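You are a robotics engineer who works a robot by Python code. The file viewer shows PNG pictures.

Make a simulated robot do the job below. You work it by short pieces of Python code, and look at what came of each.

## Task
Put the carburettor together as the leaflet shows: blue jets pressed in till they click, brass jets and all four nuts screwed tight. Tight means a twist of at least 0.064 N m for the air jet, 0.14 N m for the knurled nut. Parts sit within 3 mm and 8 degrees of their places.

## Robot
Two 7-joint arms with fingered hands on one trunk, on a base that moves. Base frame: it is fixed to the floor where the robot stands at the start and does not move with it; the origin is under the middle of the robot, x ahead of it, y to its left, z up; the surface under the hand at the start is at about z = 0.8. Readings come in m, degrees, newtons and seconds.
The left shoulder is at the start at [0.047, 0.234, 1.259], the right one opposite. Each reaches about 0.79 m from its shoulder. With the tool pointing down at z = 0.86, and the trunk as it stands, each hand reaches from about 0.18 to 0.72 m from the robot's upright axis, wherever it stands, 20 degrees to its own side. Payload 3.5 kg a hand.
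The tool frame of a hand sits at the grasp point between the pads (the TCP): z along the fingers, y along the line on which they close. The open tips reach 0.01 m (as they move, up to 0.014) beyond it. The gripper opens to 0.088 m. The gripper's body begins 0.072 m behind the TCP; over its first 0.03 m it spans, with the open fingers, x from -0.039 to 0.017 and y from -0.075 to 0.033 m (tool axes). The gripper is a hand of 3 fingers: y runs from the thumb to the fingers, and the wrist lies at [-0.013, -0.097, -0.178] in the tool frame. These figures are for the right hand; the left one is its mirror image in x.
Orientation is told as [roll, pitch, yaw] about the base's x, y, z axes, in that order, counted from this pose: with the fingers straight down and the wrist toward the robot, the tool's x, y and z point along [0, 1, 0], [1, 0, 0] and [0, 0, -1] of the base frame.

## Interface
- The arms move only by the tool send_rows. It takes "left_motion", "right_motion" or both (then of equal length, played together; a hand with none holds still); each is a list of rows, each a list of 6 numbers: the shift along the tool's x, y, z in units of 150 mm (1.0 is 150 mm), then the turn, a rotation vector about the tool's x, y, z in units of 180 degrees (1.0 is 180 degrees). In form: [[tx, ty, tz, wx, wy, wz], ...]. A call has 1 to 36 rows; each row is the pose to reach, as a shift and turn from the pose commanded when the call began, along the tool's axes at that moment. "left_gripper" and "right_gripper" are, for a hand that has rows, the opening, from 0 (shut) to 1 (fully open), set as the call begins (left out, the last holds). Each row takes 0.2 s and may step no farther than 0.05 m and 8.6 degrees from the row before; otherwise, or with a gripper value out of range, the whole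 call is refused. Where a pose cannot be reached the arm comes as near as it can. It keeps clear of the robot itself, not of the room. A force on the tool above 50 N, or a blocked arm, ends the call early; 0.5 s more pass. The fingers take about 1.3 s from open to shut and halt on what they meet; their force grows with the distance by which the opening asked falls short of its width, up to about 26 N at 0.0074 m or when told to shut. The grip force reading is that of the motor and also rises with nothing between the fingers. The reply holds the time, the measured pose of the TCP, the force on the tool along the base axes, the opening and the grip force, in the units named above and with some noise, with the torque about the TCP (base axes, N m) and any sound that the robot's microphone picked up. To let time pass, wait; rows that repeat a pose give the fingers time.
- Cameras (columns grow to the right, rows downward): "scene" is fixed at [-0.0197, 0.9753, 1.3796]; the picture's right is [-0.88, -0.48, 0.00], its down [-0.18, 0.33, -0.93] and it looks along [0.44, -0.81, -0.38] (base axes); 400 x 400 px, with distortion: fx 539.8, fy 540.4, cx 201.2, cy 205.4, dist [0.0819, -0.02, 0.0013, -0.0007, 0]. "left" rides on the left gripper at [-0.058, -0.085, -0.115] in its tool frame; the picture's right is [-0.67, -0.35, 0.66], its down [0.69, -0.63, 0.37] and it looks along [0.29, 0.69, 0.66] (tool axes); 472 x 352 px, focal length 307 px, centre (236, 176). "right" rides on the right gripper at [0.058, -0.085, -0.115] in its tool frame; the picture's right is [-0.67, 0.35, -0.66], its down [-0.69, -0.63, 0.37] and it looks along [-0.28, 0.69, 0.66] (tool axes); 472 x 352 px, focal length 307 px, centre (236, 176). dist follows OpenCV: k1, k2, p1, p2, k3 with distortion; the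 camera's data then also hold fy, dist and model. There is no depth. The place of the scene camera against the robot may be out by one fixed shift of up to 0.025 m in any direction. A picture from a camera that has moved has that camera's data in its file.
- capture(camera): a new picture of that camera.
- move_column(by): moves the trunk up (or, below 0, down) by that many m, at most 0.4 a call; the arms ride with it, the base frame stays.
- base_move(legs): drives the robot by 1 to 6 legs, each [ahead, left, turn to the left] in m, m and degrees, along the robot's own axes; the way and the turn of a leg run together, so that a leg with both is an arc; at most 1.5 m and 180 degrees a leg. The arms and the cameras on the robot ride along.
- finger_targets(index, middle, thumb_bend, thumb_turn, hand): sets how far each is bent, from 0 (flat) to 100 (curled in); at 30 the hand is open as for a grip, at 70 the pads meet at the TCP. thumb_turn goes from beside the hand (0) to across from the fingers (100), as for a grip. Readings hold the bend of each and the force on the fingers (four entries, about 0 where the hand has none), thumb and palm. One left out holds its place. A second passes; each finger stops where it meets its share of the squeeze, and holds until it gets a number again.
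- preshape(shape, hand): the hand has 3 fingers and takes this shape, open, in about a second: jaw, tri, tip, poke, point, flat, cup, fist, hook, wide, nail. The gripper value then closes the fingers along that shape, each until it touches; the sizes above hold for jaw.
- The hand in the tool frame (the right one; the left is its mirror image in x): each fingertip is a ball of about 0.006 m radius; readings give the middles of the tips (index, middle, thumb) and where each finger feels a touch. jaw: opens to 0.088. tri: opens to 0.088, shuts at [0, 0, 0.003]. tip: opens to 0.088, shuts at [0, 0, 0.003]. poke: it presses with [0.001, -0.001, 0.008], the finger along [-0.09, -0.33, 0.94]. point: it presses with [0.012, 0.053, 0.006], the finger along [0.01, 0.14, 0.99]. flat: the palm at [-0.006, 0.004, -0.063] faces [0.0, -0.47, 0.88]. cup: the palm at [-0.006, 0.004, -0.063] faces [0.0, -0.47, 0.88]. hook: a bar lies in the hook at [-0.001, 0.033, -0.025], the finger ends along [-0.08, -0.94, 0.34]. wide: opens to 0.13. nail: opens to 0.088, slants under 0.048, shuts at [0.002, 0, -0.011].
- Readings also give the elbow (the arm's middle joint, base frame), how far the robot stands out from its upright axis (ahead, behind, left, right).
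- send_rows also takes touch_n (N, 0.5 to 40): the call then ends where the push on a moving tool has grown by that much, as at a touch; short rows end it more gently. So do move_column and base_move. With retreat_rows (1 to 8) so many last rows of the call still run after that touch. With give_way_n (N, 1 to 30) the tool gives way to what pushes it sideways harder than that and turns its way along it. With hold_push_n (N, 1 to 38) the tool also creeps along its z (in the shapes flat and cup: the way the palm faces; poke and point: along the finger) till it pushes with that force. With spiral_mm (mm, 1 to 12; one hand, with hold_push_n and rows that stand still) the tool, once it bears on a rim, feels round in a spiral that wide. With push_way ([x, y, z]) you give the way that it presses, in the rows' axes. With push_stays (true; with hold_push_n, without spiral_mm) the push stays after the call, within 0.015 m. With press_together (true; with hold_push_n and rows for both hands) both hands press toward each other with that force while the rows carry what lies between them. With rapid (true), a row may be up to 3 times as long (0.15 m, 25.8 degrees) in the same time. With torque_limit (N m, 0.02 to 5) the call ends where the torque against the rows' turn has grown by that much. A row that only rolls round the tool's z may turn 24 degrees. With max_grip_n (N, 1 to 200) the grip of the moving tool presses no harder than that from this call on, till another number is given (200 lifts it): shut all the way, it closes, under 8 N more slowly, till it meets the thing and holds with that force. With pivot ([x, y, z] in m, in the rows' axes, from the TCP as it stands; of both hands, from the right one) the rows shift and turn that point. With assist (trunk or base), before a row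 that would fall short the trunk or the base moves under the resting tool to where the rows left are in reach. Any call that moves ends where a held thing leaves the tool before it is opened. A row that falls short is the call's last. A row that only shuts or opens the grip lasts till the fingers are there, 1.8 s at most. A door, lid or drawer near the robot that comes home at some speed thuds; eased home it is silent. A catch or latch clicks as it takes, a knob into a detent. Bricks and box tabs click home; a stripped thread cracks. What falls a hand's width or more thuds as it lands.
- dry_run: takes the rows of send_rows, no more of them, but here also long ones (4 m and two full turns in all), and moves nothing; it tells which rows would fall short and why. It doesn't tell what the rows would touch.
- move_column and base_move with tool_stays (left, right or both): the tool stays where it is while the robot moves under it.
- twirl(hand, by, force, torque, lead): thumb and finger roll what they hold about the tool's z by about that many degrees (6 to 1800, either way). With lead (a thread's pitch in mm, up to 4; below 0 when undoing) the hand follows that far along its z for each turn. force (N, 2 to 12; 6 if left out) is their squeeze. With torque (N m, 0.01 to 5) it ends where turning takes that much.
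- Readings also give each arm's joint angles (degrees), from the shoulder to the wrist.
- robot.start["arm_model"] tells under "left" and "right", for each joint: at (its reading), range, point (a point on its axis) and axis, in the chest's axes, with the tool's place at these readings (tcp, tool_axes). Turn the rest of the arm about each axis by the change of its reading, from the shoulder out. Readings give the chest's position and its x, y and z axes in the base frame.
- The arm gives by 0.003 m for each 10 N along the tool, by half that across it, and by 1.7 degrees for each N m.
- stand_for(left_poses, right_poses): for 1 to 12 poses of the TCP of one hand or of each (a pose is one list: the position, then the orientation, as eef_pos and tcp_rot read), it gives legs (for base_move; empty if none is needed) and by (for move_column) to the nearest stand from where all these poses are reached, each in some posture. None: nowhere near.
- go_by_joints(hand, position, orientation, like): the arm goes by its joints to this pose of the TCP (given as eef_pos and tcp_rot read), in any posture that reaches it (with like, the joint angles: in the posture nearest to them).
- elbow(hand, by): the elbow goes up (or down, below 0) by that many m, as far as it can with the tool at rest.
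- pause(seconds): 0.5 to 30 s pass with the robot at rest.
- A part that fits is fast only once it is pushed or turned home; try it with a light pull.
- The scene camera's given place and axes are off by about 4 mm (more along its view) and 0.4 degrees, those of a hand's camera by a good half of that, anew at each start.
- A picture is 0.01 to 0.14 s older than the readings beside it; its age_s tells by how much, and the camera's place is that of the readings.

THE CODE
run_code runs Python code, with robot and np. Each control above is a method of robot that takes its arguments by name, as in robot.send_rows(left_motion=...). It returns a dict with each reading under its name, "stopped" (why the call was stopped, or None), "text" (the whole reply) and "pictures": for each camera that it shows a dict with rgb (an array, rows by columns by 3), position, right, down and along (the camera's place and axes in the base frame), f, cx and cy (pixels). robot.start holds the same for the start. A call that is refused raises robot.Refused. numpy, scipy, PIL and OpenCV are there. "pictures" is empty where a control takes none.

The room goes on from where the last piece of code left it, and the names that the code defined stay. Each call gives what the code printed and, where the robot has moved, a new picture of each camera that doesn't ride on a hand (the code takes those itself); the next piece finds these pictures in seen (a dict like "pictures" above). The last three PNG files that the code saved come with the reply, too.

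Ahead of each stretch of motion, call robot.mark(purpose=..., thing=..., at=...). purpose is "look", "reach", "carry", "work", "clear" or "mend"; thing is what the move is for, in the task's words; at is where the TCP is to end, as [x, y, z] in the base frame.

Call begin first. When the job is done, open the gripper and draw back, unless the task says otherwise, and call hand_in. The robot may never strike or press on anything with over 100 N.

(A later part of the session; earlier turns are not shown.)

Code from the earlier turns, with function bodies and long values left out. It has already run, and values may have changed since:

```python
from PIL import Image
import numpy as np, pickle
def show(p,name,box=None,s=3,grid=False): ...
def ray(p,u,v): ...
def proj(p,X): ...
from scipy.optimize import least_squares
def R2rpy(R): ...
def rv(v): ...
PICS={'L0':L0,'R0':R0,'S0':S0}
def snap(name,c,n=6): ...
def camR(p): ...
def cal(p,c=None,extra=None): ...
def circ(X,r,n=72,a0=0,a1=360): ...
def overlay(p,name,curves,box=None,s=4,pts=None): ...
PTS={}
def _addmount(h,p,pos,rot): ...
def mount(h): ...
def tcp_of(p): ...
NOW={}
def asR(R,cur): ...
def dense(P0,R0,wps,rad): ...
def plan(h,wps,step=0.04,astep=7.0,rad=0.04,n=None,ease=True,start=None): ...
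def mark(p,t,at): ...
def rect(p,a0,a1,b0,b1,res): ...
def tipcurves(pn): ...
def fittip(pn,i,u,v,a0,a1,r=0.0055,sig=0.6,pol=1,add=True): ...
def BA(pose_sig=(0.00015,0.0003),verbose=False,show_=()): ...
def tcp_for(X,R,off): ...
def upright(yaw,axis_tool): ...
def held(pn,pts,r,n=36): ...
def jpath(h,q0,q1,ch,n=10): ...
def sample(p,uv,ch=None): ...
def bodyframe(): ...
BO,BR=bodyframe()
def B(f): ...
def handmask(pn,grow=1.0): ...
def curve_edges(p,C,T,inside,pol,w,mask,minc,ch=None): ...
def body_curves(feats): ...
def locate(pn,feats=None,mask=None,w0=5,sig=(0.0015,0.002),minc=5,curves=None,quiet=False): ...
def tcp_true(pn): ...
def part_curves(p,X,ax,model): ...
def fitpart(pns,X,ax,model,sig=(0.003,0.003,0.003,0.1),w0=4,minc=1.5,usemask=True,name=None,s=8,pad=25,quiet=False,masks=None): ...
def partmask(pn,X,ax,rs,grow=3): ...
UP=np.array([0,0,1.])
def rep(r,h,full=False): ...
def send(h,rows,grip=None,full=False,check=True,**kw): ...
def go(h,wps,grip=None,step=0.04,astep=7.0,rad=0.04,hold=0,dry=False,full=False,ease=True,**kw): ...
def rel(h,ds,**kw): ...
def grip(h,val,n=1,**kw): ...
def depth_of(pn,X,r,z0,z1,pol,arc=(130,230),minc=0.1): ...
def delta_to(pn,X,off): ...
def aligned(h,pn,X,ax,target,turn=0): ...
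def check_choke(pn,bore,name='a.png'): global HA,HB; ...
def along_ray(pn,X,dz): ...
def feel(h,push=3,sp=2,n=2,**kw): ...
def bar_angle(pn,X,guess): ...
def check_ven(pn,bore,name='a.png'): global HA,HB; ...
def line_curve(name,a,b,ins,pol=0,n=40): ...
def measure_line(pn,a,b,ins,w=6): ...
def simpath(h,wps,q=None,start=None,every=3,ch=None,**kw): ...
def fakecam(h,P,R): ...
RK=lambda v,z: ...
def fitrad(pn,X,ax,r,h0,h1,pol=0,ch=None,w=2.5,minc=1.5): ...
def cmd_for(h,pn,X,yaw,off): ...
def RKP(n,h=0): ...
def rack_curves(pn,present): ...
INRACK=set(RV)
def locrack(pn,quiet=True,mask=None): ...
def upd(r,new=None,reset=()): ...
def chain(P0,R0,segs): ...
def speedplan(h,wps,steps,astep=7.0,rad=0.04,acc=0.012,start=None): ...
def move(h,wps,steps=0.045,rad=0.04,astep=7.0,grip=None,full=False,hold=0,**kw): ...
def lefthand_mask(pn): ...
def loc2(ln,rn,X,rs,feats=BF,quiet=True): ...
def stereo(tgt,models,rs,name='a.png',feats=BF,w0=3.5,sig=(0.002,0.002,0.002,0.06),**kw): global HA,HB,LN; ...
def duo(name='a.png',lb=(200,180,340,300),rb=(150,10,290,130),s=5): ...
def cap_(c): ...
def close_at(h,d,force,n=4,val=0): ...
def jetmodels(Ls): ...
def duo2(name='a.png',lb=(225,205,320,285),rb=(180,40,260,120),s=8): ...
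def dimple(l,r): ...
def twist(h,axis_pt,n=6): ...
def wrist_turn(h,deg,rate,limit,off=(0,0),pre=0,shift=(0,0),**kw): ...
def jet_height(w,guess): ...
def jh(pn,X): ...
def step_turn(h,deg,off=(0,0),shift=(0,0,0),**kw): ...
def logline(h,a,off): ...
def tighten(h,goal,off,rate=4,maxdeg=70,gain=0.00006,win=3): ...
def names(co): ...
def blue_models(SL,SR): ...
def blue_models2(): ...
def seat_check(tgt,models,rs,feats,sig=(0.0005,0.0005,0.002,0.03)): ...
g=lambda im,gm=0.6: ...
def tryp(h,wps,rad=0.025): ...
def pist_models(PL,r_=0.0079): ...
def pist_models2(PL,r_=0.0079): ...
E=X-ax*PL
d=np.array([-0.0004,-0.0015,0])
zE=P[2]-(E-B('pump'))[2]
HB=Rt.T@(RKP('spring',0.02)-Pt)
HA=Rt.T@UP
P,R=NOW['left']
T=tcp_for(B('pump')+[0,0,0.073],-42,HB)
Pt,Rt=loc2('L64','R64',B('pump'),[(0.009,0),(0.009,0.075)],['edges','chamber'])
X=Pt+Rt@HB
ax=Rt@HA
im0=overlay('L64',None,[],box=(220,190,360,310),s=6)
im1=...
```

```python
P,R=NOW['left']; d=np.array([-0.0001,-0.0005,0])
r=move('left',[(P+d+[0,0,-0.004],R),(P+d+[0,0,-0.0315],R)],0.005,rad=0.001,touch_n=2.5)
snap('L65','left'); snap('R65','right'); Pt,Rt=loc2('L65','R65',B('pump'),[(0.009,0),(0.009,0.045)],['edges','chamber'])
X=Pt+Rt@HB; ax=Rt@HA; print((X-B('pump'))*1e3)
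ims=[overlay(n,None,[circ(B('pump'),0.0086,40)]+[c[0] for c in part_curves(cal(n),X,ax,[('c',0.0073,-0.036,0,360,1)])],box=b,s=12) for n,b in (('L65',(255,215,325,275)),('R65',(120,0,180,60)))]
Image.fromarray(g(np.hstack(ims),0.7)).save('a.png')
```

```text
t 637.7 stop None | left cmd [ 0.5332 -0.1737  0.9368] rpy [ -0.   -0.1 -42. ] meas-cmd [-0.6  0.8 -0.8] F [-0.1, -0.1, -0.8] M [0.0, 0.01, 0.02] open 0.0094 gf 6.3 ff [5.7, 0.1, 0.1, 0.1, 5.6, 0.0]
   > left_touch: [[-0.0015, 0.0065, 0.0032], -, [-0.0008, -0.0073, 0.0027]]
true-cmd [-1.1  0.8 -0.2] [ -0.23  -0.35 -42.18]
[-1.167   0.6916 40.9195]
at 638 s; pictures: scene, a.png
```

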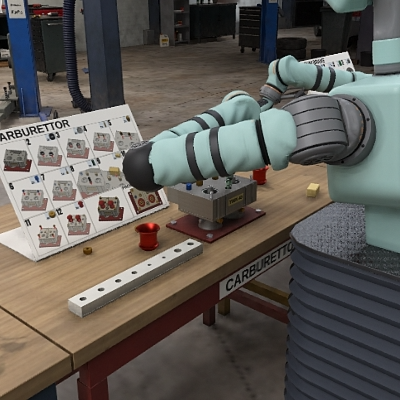

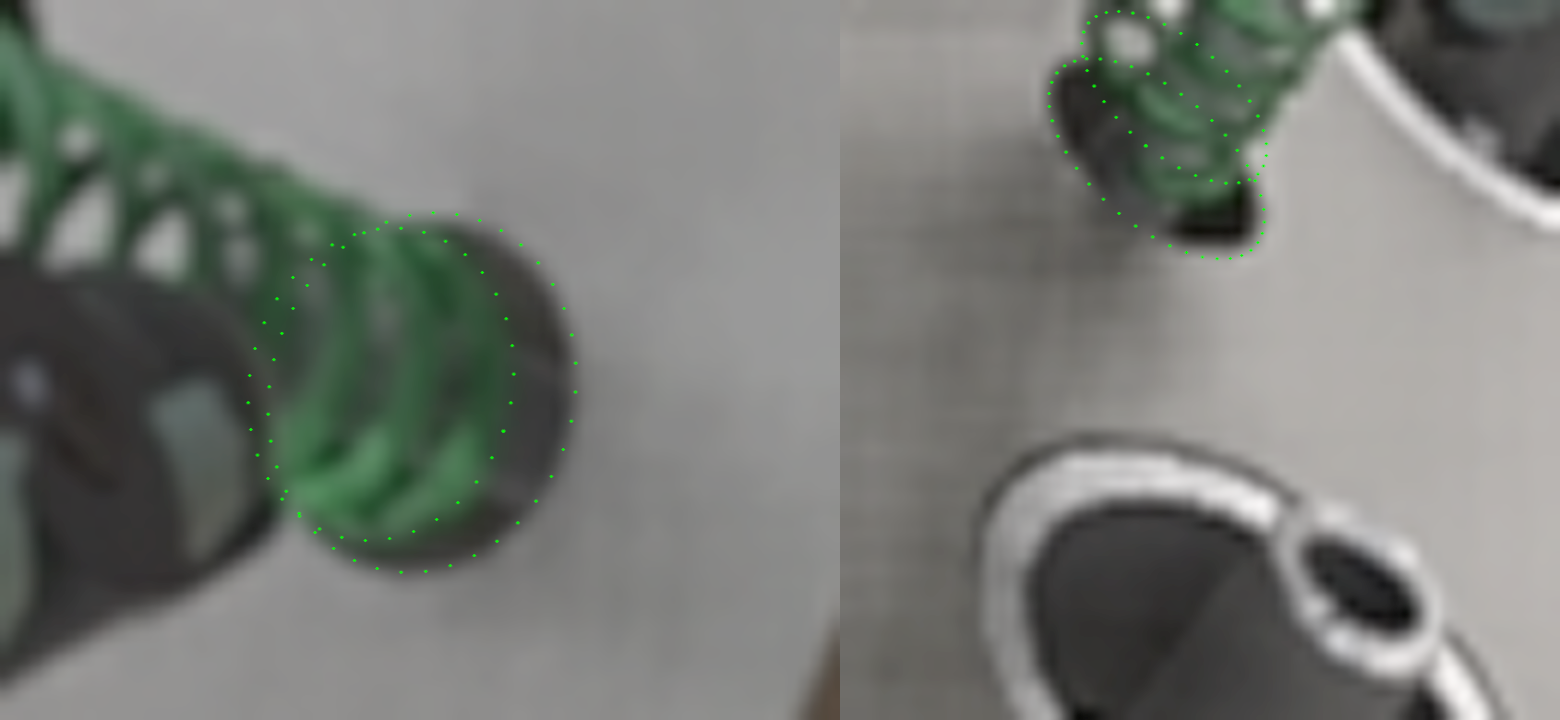

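```python
P,R=NOW['left']; d=np.array([0.0006,-0.0003,0])
r=move('left',[(P+d+[0,0,-0.002],R),(P+d+[0,0,-0.0245],R)],0.005,rad=0.001,touch_n=2.5)
mark('clear','green spring',NOW['left'][0]+[0,0,0.03])
r=grip('left',0.33,2)
duo('a.png',(200,190,360,310),(110,0,230,100),6)
print([k for k in PICS])
print({k:np.round(v,4) for k,v in PTS.items() if k[0] in 'fc'})
```

```text
t 638.7 stop stopped in row 3 (left hand): the force on the tool changed by as much as was asked; the commanded pose now lies on the row's line, as far along as the tool got | left cmd [ 0.5333 -0.1733  0.9338] rpy [ -0.1  -0.3 -42.1] meas-cmd [0. 0. 0.] F [0.1, 0.2, 0.2] M [-0.03, 0.0, 0.0] open 0.0098 gf 6.4 ff [5.5, 0.1, 0.1, 0.0, 5.5, 0.1]
   > left_touch: [[-0.0009, 0.0084, 0.0022], -, [-0.0004, -0.006, 0.0015]]
   > stopped in row 3 (left hand): the force on the tool changed by as much as was asked; the commanded pose now lies on the row's line, as far along as the tool got
t 640.3 stop None | left cmd [ 0.5333 -0.1733  0.9338] rpy [ -0.1  -0.3 -42.1] meas-cmd [-0.5  0.9  0.9] F [0.5, -0.7, 0.3] M [0.02, 0.03, -0.03] open 0.0278 gf 0.0 ff [0.0, 0.0, 0.1, 0.0, 0.0, 0.0]
   q [  69.   46.  -58.  132.   78. -103.   96.] elbow [0.5279, 0.1826, 1.0611] tips [[-0.0011, 0.0215, 0.0039], [0.0082, -0.0035, -0.0395], [0.0003, -0.0212, 0.0026]] bend [56.0, 93.0, 57.0, 100.0]
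   > left_mean force: [-0.21, -0.16, 0.13]
['L0', 'R0', 'S0', 'L1', 'R1', 'L2', 'R2', 'L3', 'R3', 'R4', 'R5', 'R6', 'R7', 'R8', 'R9', 'R10', 'R11', 'R12', 'R13', 'R14', 'R15', 'R16', 'R17', 'R18', 'R19', 'R20', 'R21', 'R22', 'R23', 'R24', 'R25', 'R26', 'R27', 'R28', 'L4', 'L5', 'L6', 'L7', 'R29', 'L31', 'R31', 'Lx', 'Rx', 'tmpleft', 'tmpright', 'L32', 'R32', 'L33', 'R33', 'L34', 'L35', 'L36', 'L37', 'R37', 'L38', 'R38', 'L39', 'L40', 'L41', 'R41', 'L50', 'R50', 'L51', 'L52', 'L53', 'L54', 'L55', 'L56', 'L57', 'L42', 'R42', 'L43', 'R43', 'L44', 'R44', 'L45', 'R45', 'L46', 'R46', 'L58', 'L59', 'L47', 'R47', 'L48', 'R48', 'L49', 'R49', 'L60', 'L61', 'R51', 'R52', 'L62', 'R62', 'L63', 'L64', 'R64', 'L65', 'R65']
{'cI1': array([ 0.9144, -0.3133,  0.8075]), 'cW1': array([ 0.8991, -0.3503,  0.8075]), 'cW2': array([ 0.8753, -0.4074,  0.8075]), 'cI2': array([ 0.8599, -0.4443,  0.8075]), 'ch_c1': array([ 0.6389, -0.2477,  0.8993]), 'ch_c2': array([ 0.6085, -0.2412,  0.8993]), 'foot': array([ 0.9132, -0.2432,  0.8022]), 'chokeA': array([ 0.6973, -0.4733,  0.8256]), 'chokeB': array([ 0.374 , -0.669 ,  0.8256])}
at 640 s; pictures: scene, a.png
```

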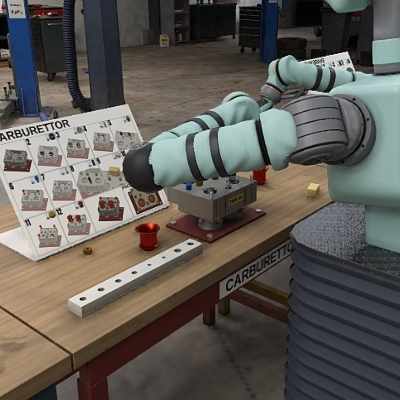

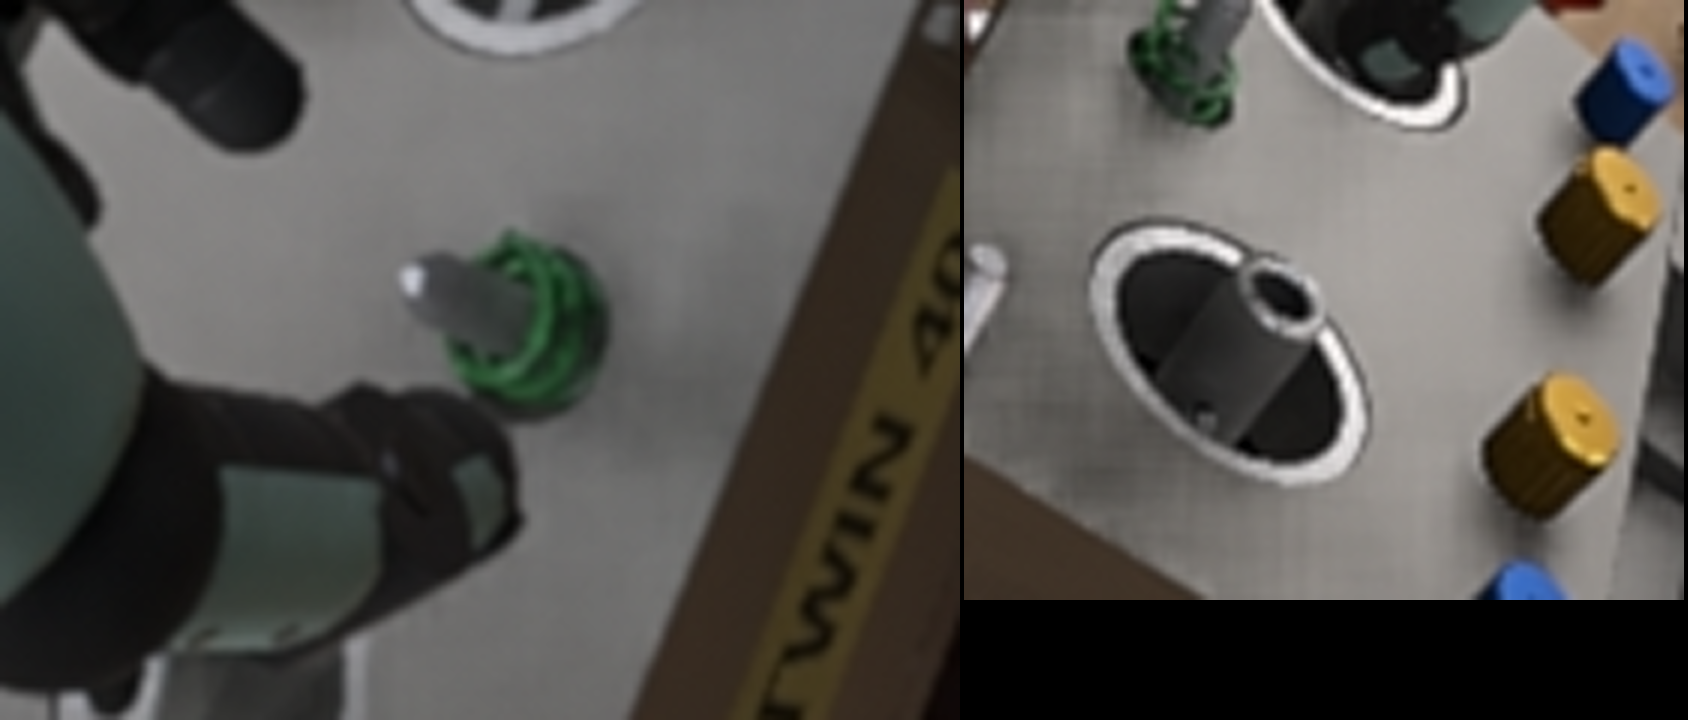

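```python
snap('L66','left'); locate('L66',feats=['edges','chamber'])
im=overlay('L66',None,[circ(B('pump'),0.0086,40),circ(B('pump')+[0,0,0.02],0.001,8),circ(B('pump')+[0,0,0.006],0.007,40)],box=(250,215,320,275),s=10)
F0=np.array([0.405,-0.478,0.815]); ims=[im]
for n in PICS:
    p=cal(n); uv=proj(p,F0)[0]
    if (F0-p['position'])@p['along']>0.02 and 15<uv[0]<p['rgb'].shape[1]-15 and 15<uv[1]<p['rgb'].shape[0]-15: print(n,np.round(uv),round(float(np.linalg.norm(F0-p['position'])),3))
Image.fromarray(im).save('a.png')
def box_curves(C,yaw,L,W,z0,z1,n=25):
    a=np.radians(yaw); e1=np.array([np.cos(a),np.sin(a),0]); e2=np.array([-np.sin(a),np.cos(a),0]); c=np.r_[C[:2],0]
    K=[c+e1*L/2*i+e2*W/2*j for i,j in ((1,1),(-1,1),(-1,-1),(1,-1))]; out=[]
    for i in range(4):
        for z in (z0,z1): out.append(np.linspace(K[i],K[(i+1)%4],n)+[0,0,z])
        out.append(np.linspace(K[i]+[0,0,z0],K[i]+[0,0,z1],n//2))
    return out
ims=[]
for n,b in (('L55',(220,65,360,205)),('R64',(190,40,270,120))):
    ims.append(g(overlay(n,None,[],box=b,s=840//(b[2]-b[0]) if n=='L55' else 10.5),0.5))
Image.fromarray(np.hstack(ims)).save('b.png')
```

```text
L66 cam adj mm [-0.87  0.62 -0.08] deg [ 0.02  0.06 -0.03] {'left': (17, 0.07), 'right': (33, 0.52), 'near': (31, 0.05), 'chR': (12, 0.09)}
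R0 [162. 284.] 0.449
S0 [313. 190.] 1.599
R2 [ 19. 194.] 0.306
at 640 s; pictures: a.png, b.png
```

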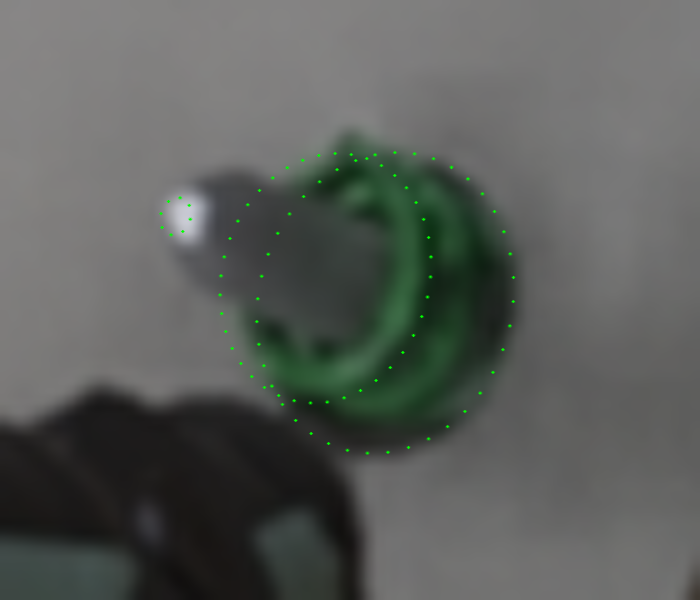

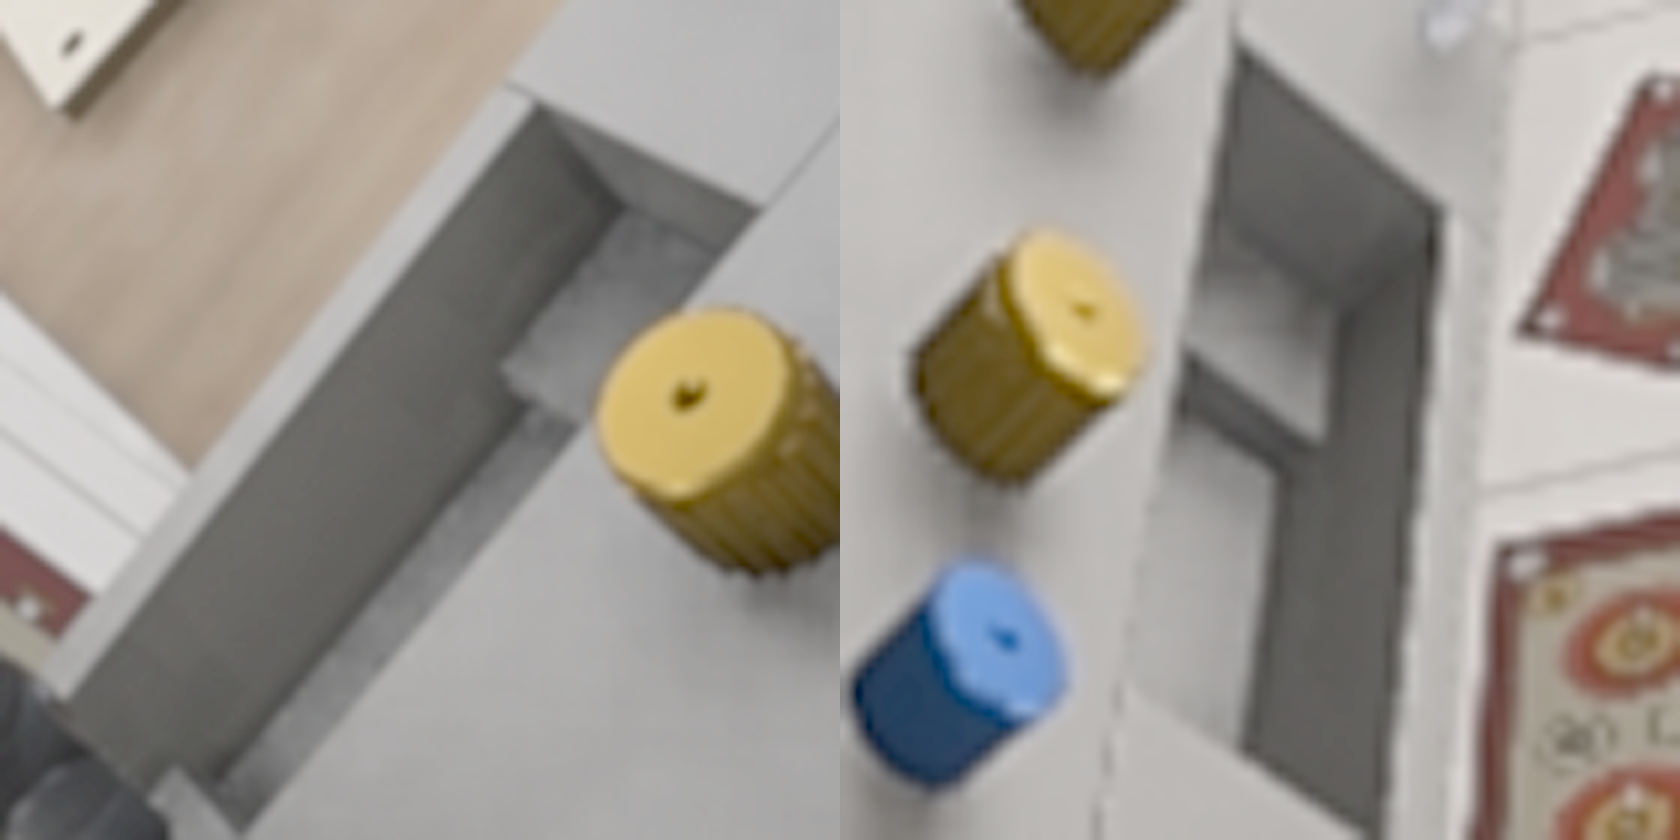

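```python
def toB(X): return (BR.T@(X-BO))*1e3
def onu(pn,u,v,uu):
    o,d=ray(cal(pn),u,v); n=BR[:,0]; return toB(o+d*((B((uu,0,0))-o)@n)/(d@n))
for q in [(502,368),(622,203),(528,402),(178,768),(215,778),(540,105)]: print('L',q,np.round(onu('L55',220+q[0]/6-0.5,65+q[1]/6-0.5,52),1))
for q in [(1322,447),(1280,467),(1342,315),(1442,215)]: print('R',q,np.round(onu('R64',190+(q[0]-840)/10.5-0.5,40+q[1]/10.5-0.5,52),1))
snap('S1','scene',8)
cb=box_curves([0.405,-0.478],95,0.05,0.028,0.7993,0.826)
ims=[overlay(n,None,c,box=b,s=s_) for c in ([],cb) for n,b,s_ in (('R0',(132,254,192,314),9),('R2',(0,164,60,224),9),('S1',(298,175,328,205),18))]
Image.fromarray(np.vstack([np.hstack(ims[:3]),np.hstack(ims[3:])])).save('a.png')
```

```text
L (502, 368) [ 52.  -28.5 -20. ]
L (622, 203) [ 52.  -49.3 -18.4]
L (528, 402) [ 52.  -27.7 -26.6]
L (178, 768) [ 52.   28.2 -20.2]
L (215, 778) [ 52.   27.2 -26. ]
L (540, 105) [ 52.  -49.7  -0.7]
R (1322, 447) [ 52.   26.4 -19.4]
R (1280, 467) [ 52.   29.8 -27.2]
R (1342, 315) [ 52.   49.2 -18.8]
R (1442, 215) [52.  50.8 -1.6]
at 640 s; pictures: a.png
```

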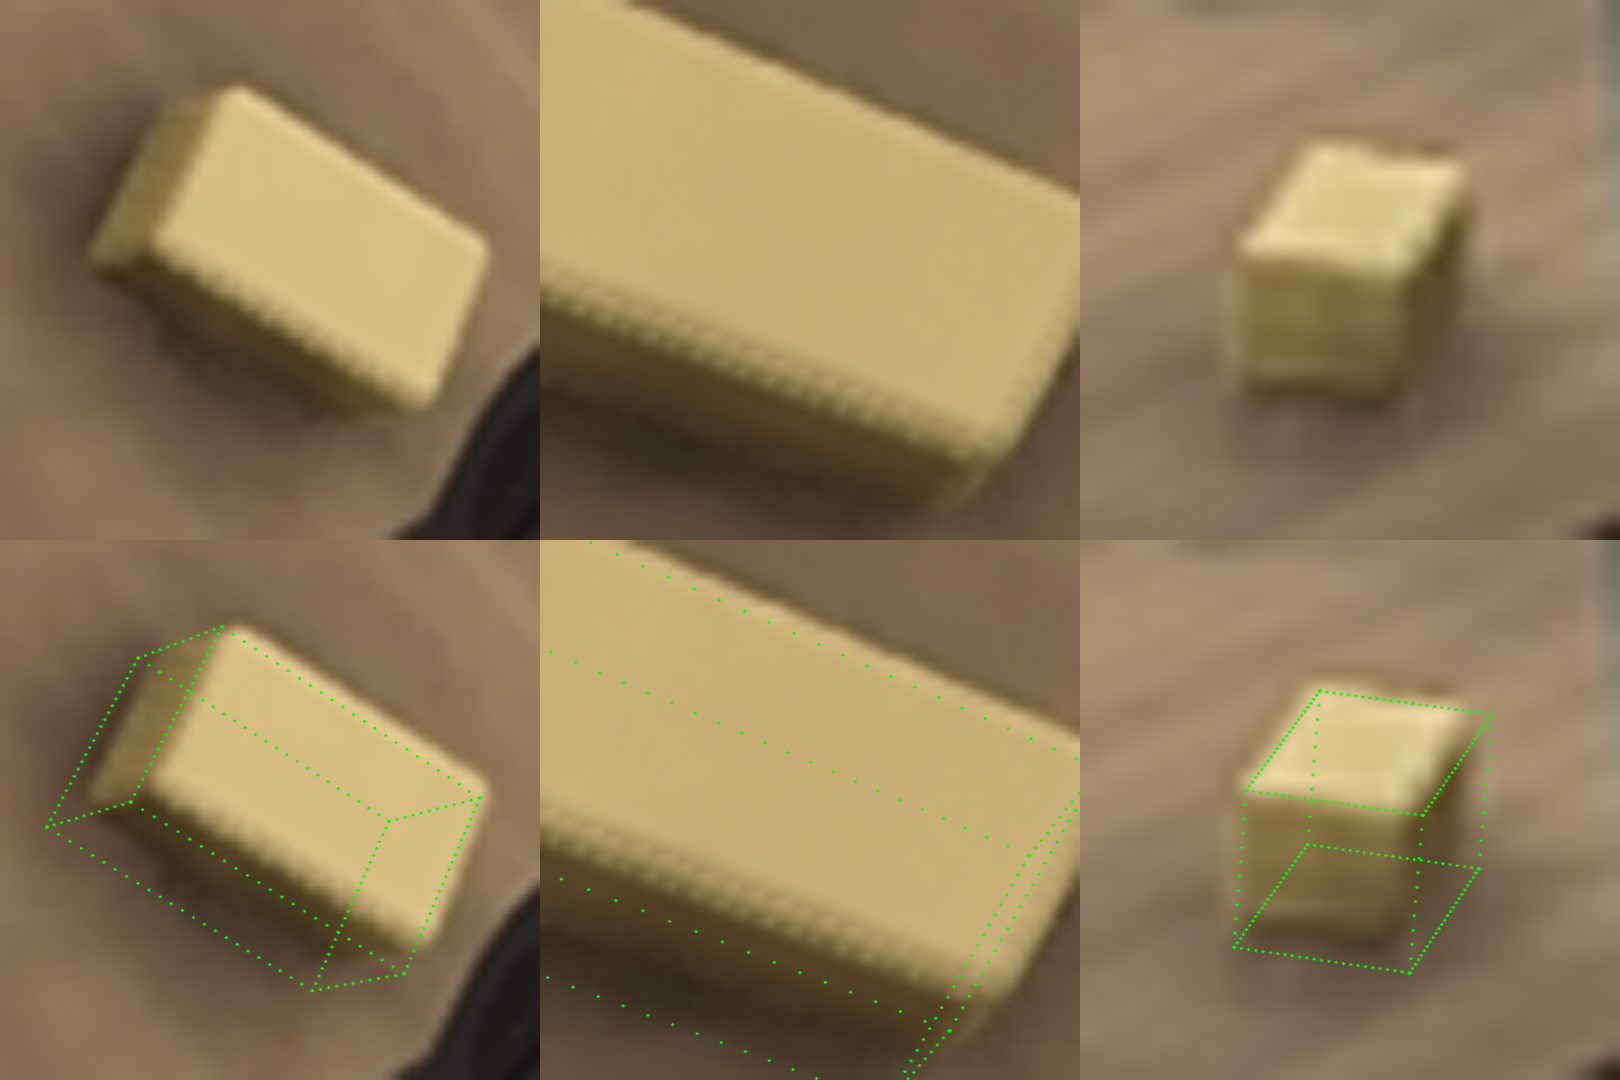

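```python
def corners(x):
    a=np.radians(x[2]); e1=np.array([np.cos(a),np.sin(a),0]); e2=np.array([-np.sin(a),np.cos(a),0]); c=np.array([x[0],x[1],0.7993])
    return {(i,j,k):c+e1*x[3]/2*i+e2*x[4]/2*j+[0,0,x[5]*k] for i in (1,-1) for j in (1,-1) for k in (0,1)}
x0=np.array([0.405,-0.478,95,0.05,0.026,0.022])
obs=[('R0',132+u/9-.5,254+v/9-.5,k) for u,v,k in [(236,80,(1,-1,1)),(495,246,(-1,-1,1)),(432,416,(-1,1,1)),(147,246,(1,1,1)),(84,264,(1,1,0))]]+[('R2',465/9-.5,164+465/9-.5,(-1,1,1))]
print({k:np.round(proj(cal('R0'),v)[0]) for k,v in corners(x0).items()})
so=least_squares(lambda x:np.r_[np.concatenate([proj(cal(n),corners(x)[k])[0]-[u,v] for n,u,v,k in obs]),(x[5]-0.022)*300],x0); FX=so.x; print(FX,np.round(so.fun,1))
P,R=NOW['right']; print(P,R2rpy(R))
for yw in (FX[2],):
    T=tcp_for([FX[0],FX[1],0.7993+0.014],yw,[0,0,0.003]); Tc=tcp_for(B((36,0,-12)),78,[0,0,0.003])
    print(tryp('right',[(T+[0.02,0,0.08],yw),(T,yw),(T+[0,0,0.06],yw),(Tc+[-0.08,-0.13,0.06],80),(Tc+[0,0,0.05],78),(Tc,78)],0.01))
```

```text
{(1, 1, 0): array([137., 285.]), (1, 1, 1): array([145., 282.]), (1, -1, 0): array([147., 267.]), (1, -1, 1): array([154., 264.]), (-1, 1, 0): array([167., 303.]), (-1, 1, 1): array([175., 301.]), (-1, -1, 0): array([174., 285.]), (-1, -1, 1): array([183., 283.])}
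[ 0.4098 -0.4807 95.4516  0.0506  0.027   0.0229] [ 0.  -0.2 -0.2  0.1 -0.9 -0.3  0.5 -0.2 -0.5  0.3  0.5  0.1  0.3]
[ 0.5552 -0.3905  0.9646] [ 0.0974 -0.0235 57.896 ]
(14, 'every row is in reach')
at 640 s; pictures: scene
```

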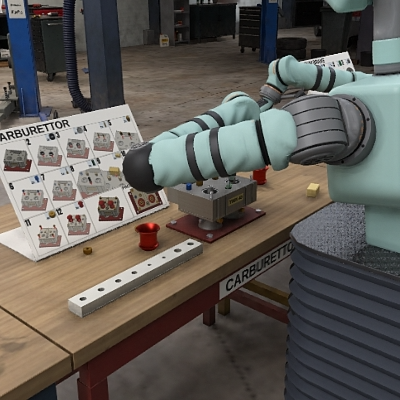

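```python
def resample(rows,N):
    A=np.vstack([np.zeros(6),rows]); t=np.linspace(0,len(rows),N+1)[1:]
    return [[float(np.interp(x,np.arange(len(A)),A[:,k])) for k in range(6)] for x in t]
def move2(L,Rr,gl=None,gr=None,full=False,stretch=True,**kw):
    rows={'left':speedplan('left',*L),'right':speedplan('right',*Rr)}; N=max(len(v) for v in rows.values())
    for h in rows: rows[h]=resample(rows[h],N) if stretch else rows[h]+[rows[h][-1]]*(N-len(rows[h]))
    a={h+'_motion':rows[h] for h in rows}
    t=robot.dry_run(**a)['text']
    if 'every row is in reach' not in t or 'fall short' in t: raise RuntimeError(t)
    if gl is not None: a['left_gripper']=float(gl)
    if gr is not None: a['right_gripper']=float(gr)
    r=robot.send_rows(**a,**kw); new={}
    for h in rows:
        P,R=NOW[h]; w=np.array(rows[h][-1]); new[h]=(P+R@w[:3]*0.15,R@rv(w[3:]*np.pi))
    upd(r,reset=['left','right']) if r['stopped'] else upd(r,new)
    for h in rows: rep(r,h,full)
    return r
OFFJR=np.array([-0.0018,0,0.003])
T=tcp_for([FX[0],FX[1],0.7993+0.0155],FX[2],OFFJR)
mark('reach','float',T)
PL_,RL_=NOW['left']
r=move2(([(PL_+[0,0.005,0.03],-45),(np.array([0.641,0.014,0.965]),-82)],[0.02,0.04],7,0.03),([(T+[0.005,0,0.11],FX[2]),(T+[0,0,0.035],FX[2])],[0.045,0.03],7,0.05),gr=0.78,full=True)
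snap('R67','right'); snap('L67','left')
overlay('R67','a.png',box_curves(FX[:2],FX[2],0.05,0.026,0.7993,0.8213),box=(120,170,300,330),s=6); show(PICS['R67'],'b.png',s=2); show(PICS['L67'],'c.png',s=2)
```

```text
!! off command by [-0.0008  0.0039 -0.0006]
t 642.8 stop None | left cmd [0.6408 0.0137 0.9655] rpy [ -0.    0.1 -82. ] meas-cmd [-0.4 -0.8  1.2] F [0.4, 0.1, 0.5] M [0.02, 0.02, 0.02] open 0.0277 gf 0.1 ff [0.1, 0.0, 0.0, 0.0, 0.0, 0.0]
   q [ 49.  72. -28. 108. 125. -84.  -6.] elbow [0.4413, 0.3154, 1.0868] tips [[-0.0011, 0.0215, 0.0039], [0.0082, -0.0035, -0.0395], [0.0003, -0.0212, 0.0026]] bend [56.0, 93.0, 57.0, 100.0]
t 642.8 stop None | right cmd [ 0.408  -0.4809  0.8528] rpy [ 0.   0.  95.5] meas-cmd [-0.8  3.9 -0.6] F [0.0, 0.1, 0.2] M [0.02, 0.0, 0.02] open 0.0698 gf 0.1 ff [0.0, 0.1, 0.1, 0.1, 0.0, 0.0]
   q [ 24.  77. -26. 114. 137. -88. -51.] elbow [0.1581, -0.664, 1.0638] tips [[0.0047, 0.0398, 0.0041], [-0.0106, 0.0403, 0.0033], [0.0005, -0.0409, 0.0035]] bend [39.0, 39.0, 38.0, 98.0]
at 643 s; pictures: scene, a.png, b.png, c.png
```

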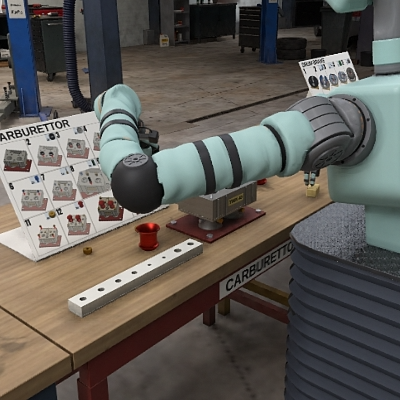

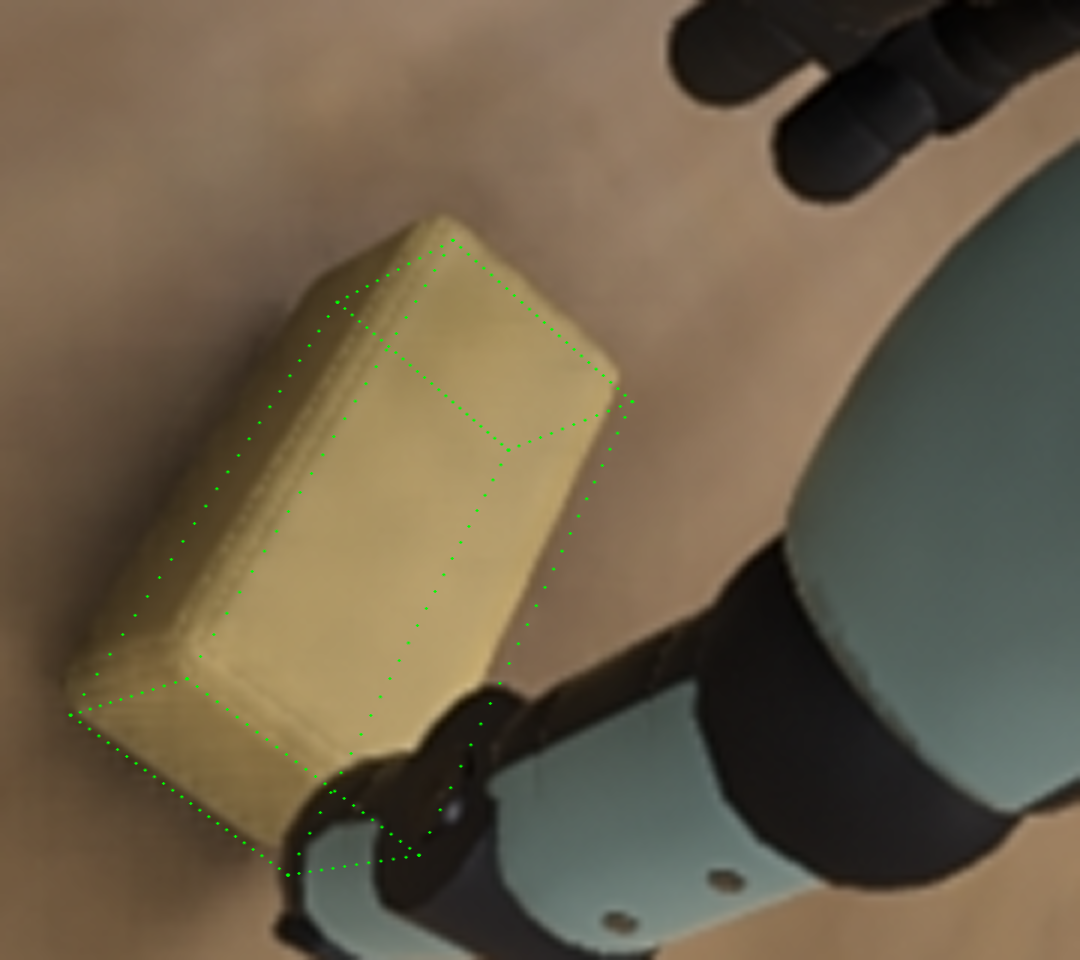

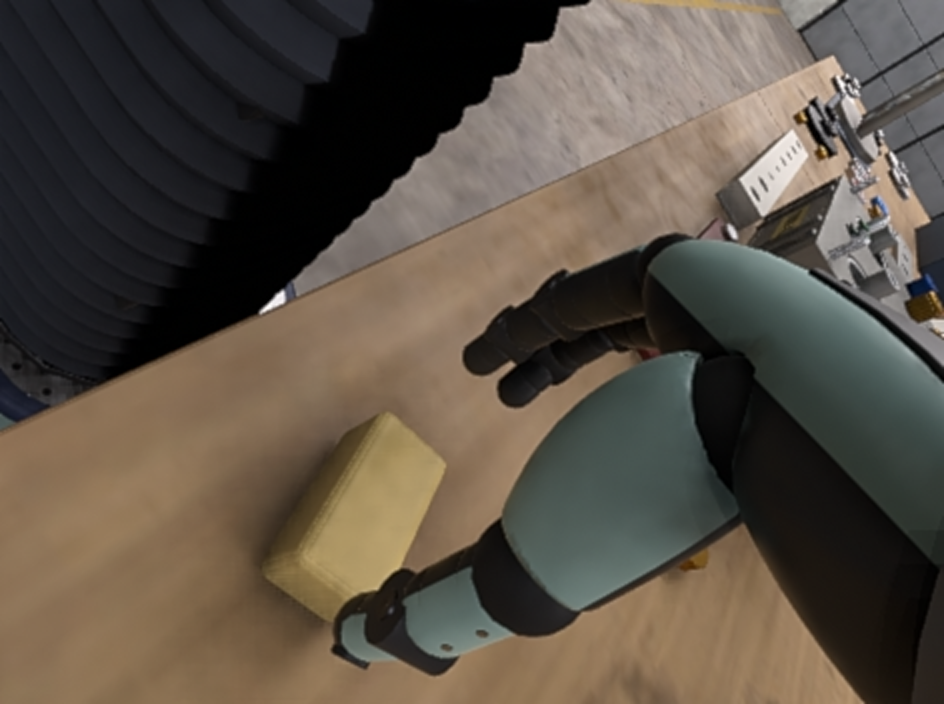

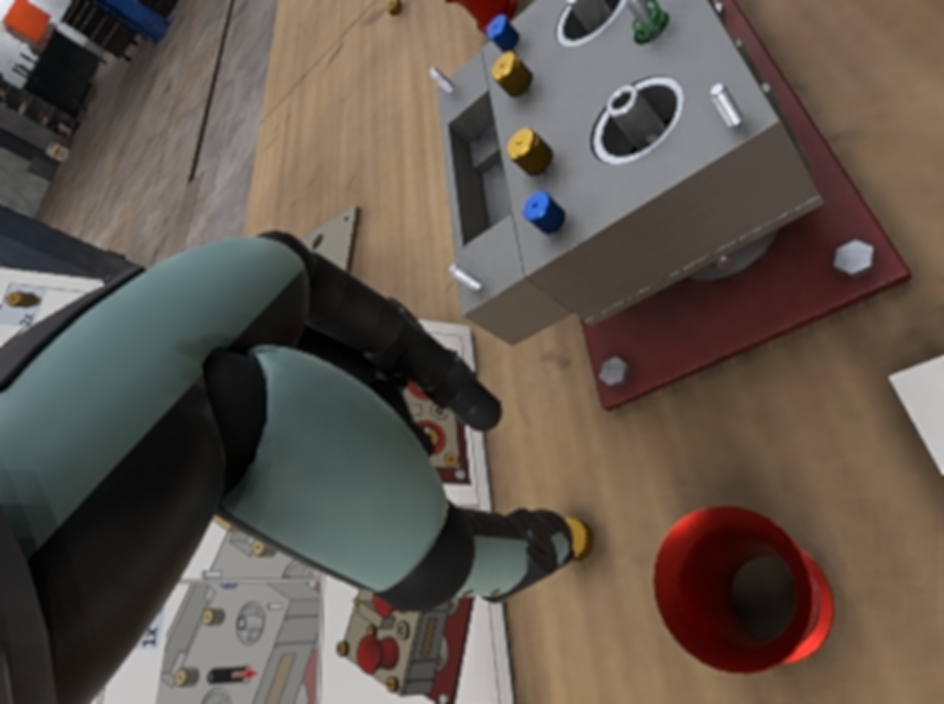

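```python
obs=[('R67',120+u/6-.5,170+v/6-.5,k) for u,v,k in [(440,203,(1,1,1)),(628,374,(1,-1,1)),(183,657,(-1,1,1)),(58,692,(-1,1,0)),(312,276,(1,1,0))]]
print({k:np.round((proj(cal('R67'),v)[0]+.5-[120,170])*6) for k,v in corners(FX).items()})
so=least_squares(lambda x:np.r_[np.concatenate([proj(cal(n),corners(x)[k])[0]-[u,v] for n,u,v,k in obs]),(x[5]-0.022)*1000,(x[4]-0.027)*300],FX); FX=so.x; print(FX,np.round(so.fun,1))
overlay('R67','a.png',box_curves(FX[:2],FX[2],FX[3],FX[4],0.7993,0.7993+FX[5]),box=(120,170,300,330),s=6)
Pt,Rt=tcp_true('R67'); print('true-cmd',(Pt-NOW['right'][0])*1e3,R2rpy(Rt))
T=tcp_for([FX[0],FX[1],0.7993+0.0155],FX[2],OFFJR); print(T)
```

```text
{(1, 1, 0): array([336., 297.]), (1, 1, 1): array([456., 232.]), (1, -1, 0): array([513., 451.]), (1, -1, 1): array([642., 400.]), (-1, 1, 0): array([ 65., 715.]), (-1, 1, 1): array([186., 677.]), (-1, -1, 0): array([290., 881.]), (-1, -1, 1): array([428., 861.])}
[ 0.4076 -0.4796 97.5225  0.0501  0.0274  0.0229] [-0.8  0.7  0.2 -0.3 -0.4 -0.4  0.3  0.4  0.7 -0.3  0.9  0.1]
true-cmd [-1.7325  3.39   -1.1601] [ 0.3397 -0.3024 95.1966]
[ 0.4058 -0.4798  0.8178]
at 643 s; pictures: a.png
```

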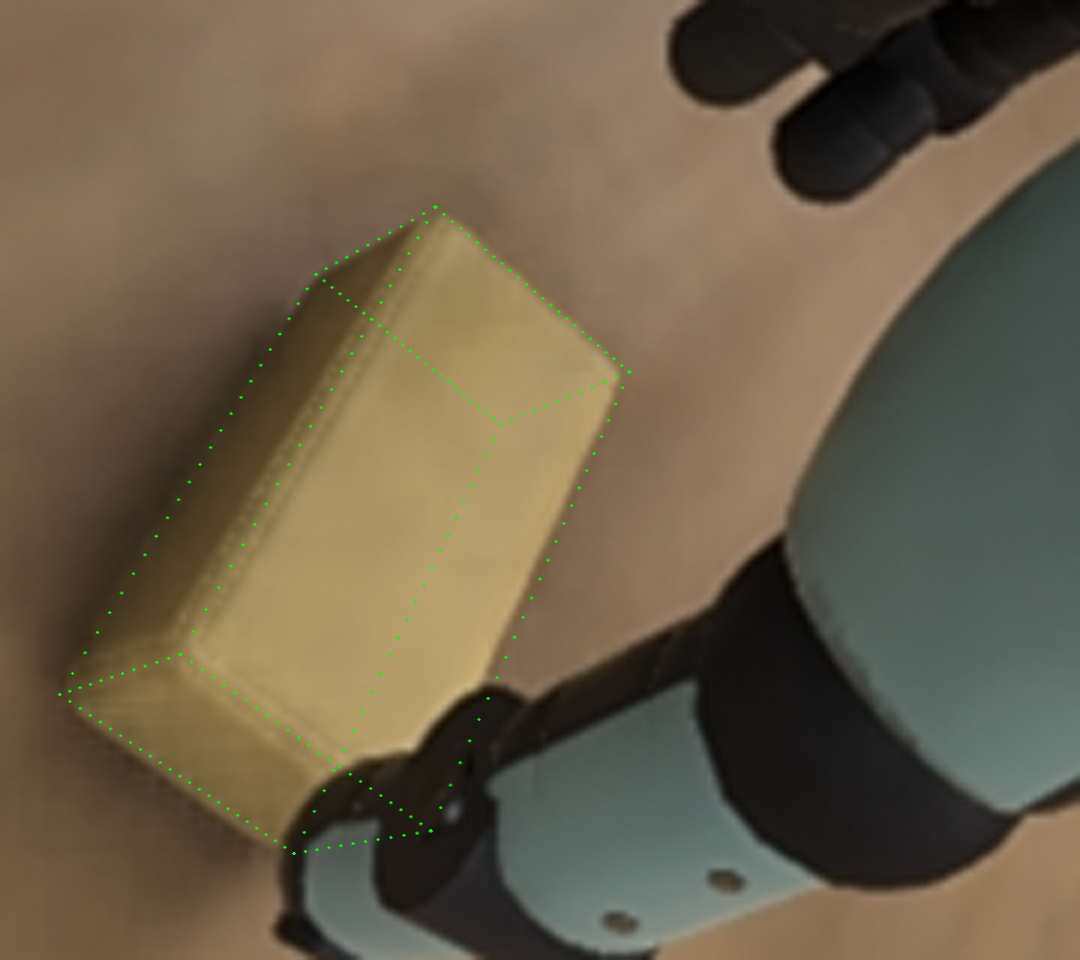

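```python
T=tcp_for([FX[0],FX[1],0.7993+0.0165],FX[2],OFFJR)-0.6*(Pt-NOW['right'][0])
r=move('right',[(T+[0,0,0.018],FX[2]),(T,FX[2])],[0.015,0.012],rad=0.008,full=True)
snap('R68','right'); Pt,Rt=tcp_true('R68'); print('true-cmd',(Pt-NOW['right'][0])*1e3,R2rpy(Rt)); print('in tool',Rt.T@(np.r_[FX[:2],0.7993+0.0165]-Pt)*1e3)
overlay('R68','a.png',box_curves(FX[:2],FX[2],FX[3],FX[4],0.7993,0.7993+FX[5]),box=(140,150,320,330),s=5.5);
```

```text
t 644.0 stop None | right cmd [ 0.4065 -0.4812  0.8191] rpy [ 0.1 -0.  97.4] meas-cmd [-1.5  2.3 -1.3] F [0.3, 0.4, 1.0] M [-0.04, -0.02, 0.01] open 0.0698 gf 0.1 ff [0.1, 0.0, 0.0, 0.0, 0.0, 0.0]
   q [ 23.  74. -28. 112. 133. -88. -55.] elbow [0.1619, -0.6611, 1.0426] tips [[0.0047, 0.0398, 0.0041], [-0.0106, 0.0403, 0.0033], [0.0005, -0.0409, 0.0035]] bend [39.0, 39.0, 38.0, 98.0]
true-cmd [-2.5201  1.701  -1.9189] [ 0.3173  0.0528 97.1095]
in tool [-3.6333 -0.4734  1.4099]
at 644 s; pictures: scene, a.png
```

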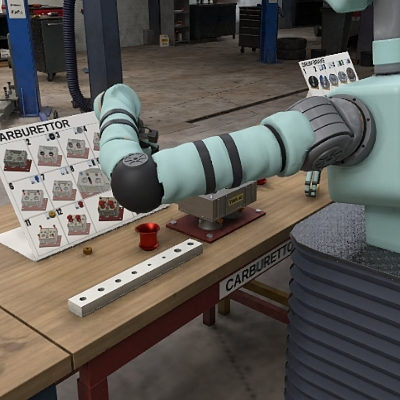

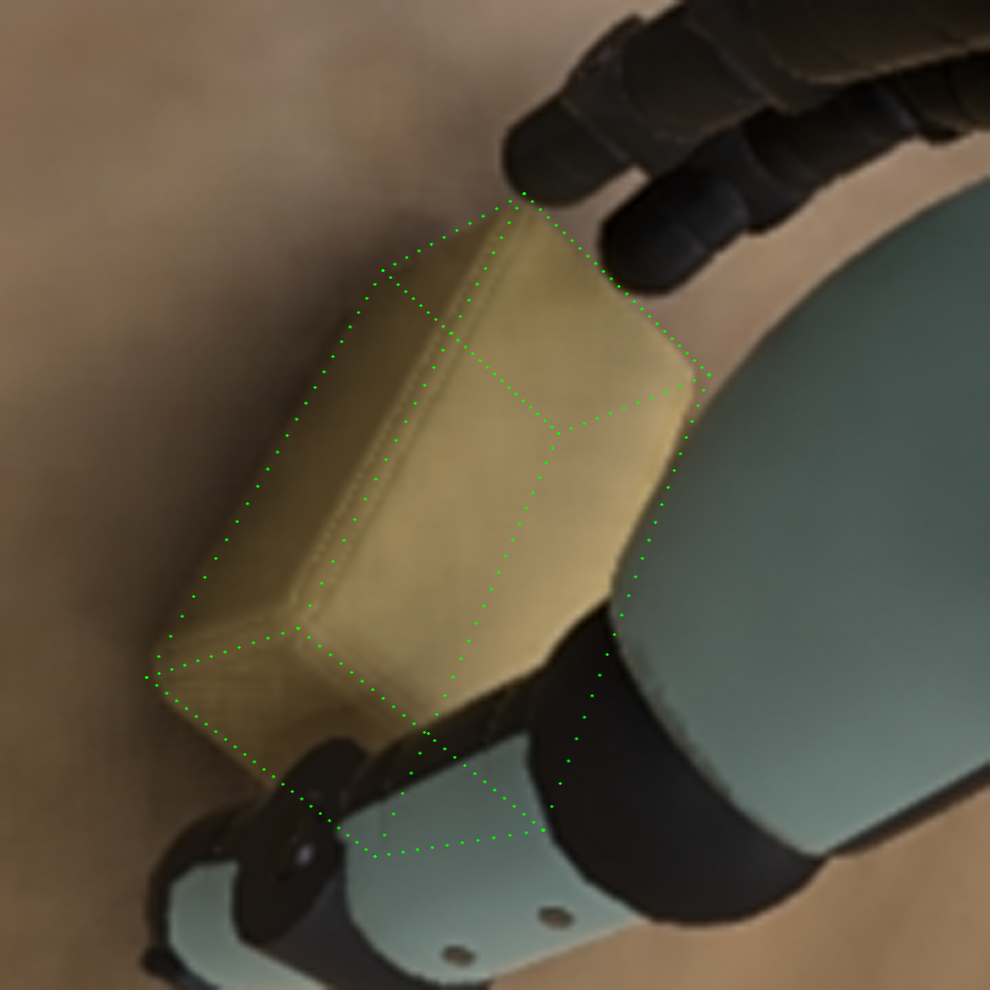

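```python
P,R=NOW['right']
r=close_at('right',R@[-0.0007,0,-0.0008],8,n=5)
snap('R69','right'); Pt,Rt=tcp_true('R69'); HBF=Rt.T@(np.r_[FX[:2],0.7993]-Pt); print(HBF*1e3)
HBF[:2]=[-0.0026,-0.0005]
P,R=NOW['right']; T=tcp_for(B((36,0,7)),78,HBF)
mark('carry','float',tcp_for(B((36,0,-26)),78,HBF))
r=move('right',[(P+[0,0,0.05],R),(P+[0.04,0.05,0.14],92),(np.r_[T[:2],0.958],78),(T,78)],[0.03,0.045,0.045,0.015],rad=0.04,full=True)
snap('R70','right'); snap('L70','left')
show(PICS['R70'],'a.png',s=2.5); show(PICS['L70'],'b.png',(190,0,310,150),6)
```

```text
t 645.4 stop None | right cmd [ 0.407  -0.4809  0.8197] rpy [ 0.1 -0.  97.4] meas-cmd [-0.7  1.  -1.3] F [-0.4, -0.5, -0.5] M [-0.02, -0.01, -0.01] open 0.0499 gf 7.8 ff [0.6, 0.3, 0.1, 0.0, 0.9, 0.0]
   q [ 23.  74. -28. 112. 133. -88. -55.] elbow [0.1619, -0.6592, 1.0419] tips [[0.0044, 0.029, 0.003], [-0.0087, 0.0292, 0.0041], [0.0001, -0.0329, 0.0029]] bend [50.0, 49.0, 45.0, 99.0]
   > right_mean force: [-0.05, -0.16, 0.22]
   > right_touch: [[0.0048, 0.0229, 0.0032], [-0.0092, 0.0233, 0.0038], [-0.0004, -0.0288, 0.0028]]
[-2.1516 -0.1083 18.7977]
t 649.5 stop None | right cmd [ 0.6319 -0.194   0.9254] rpy [ 0. -0. 78.] meas-cmd [0.7 1.3 0.7] F [-1.0, 0.5, 0.5] M [-0.04, -0.02, 0.0] open 0.0462 gf 7.9 ff [4.6, 3.0, 0.0, 0.0, 7.6, 0.0]
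   q [ 75.  30. -51.  83. 111. -82.  -6.] elbow [0.4173, -0.4879, 1.054] tips [[0.005, 0.0274, 0.0032], [-0.0092, 0.0275, 0.0029], [0.0005, -0.0318, 0.0016]] bend [50.0, 50.0, 48.0, 99.0]
   > right_touch: [[0.0048, 0.0242, 0.0029], [-0.0079, 0.0241, 0.0029], [0.0013, -0.0281, 0.0023]]
at 650 s; pictures: scene, a.png, b.png
```

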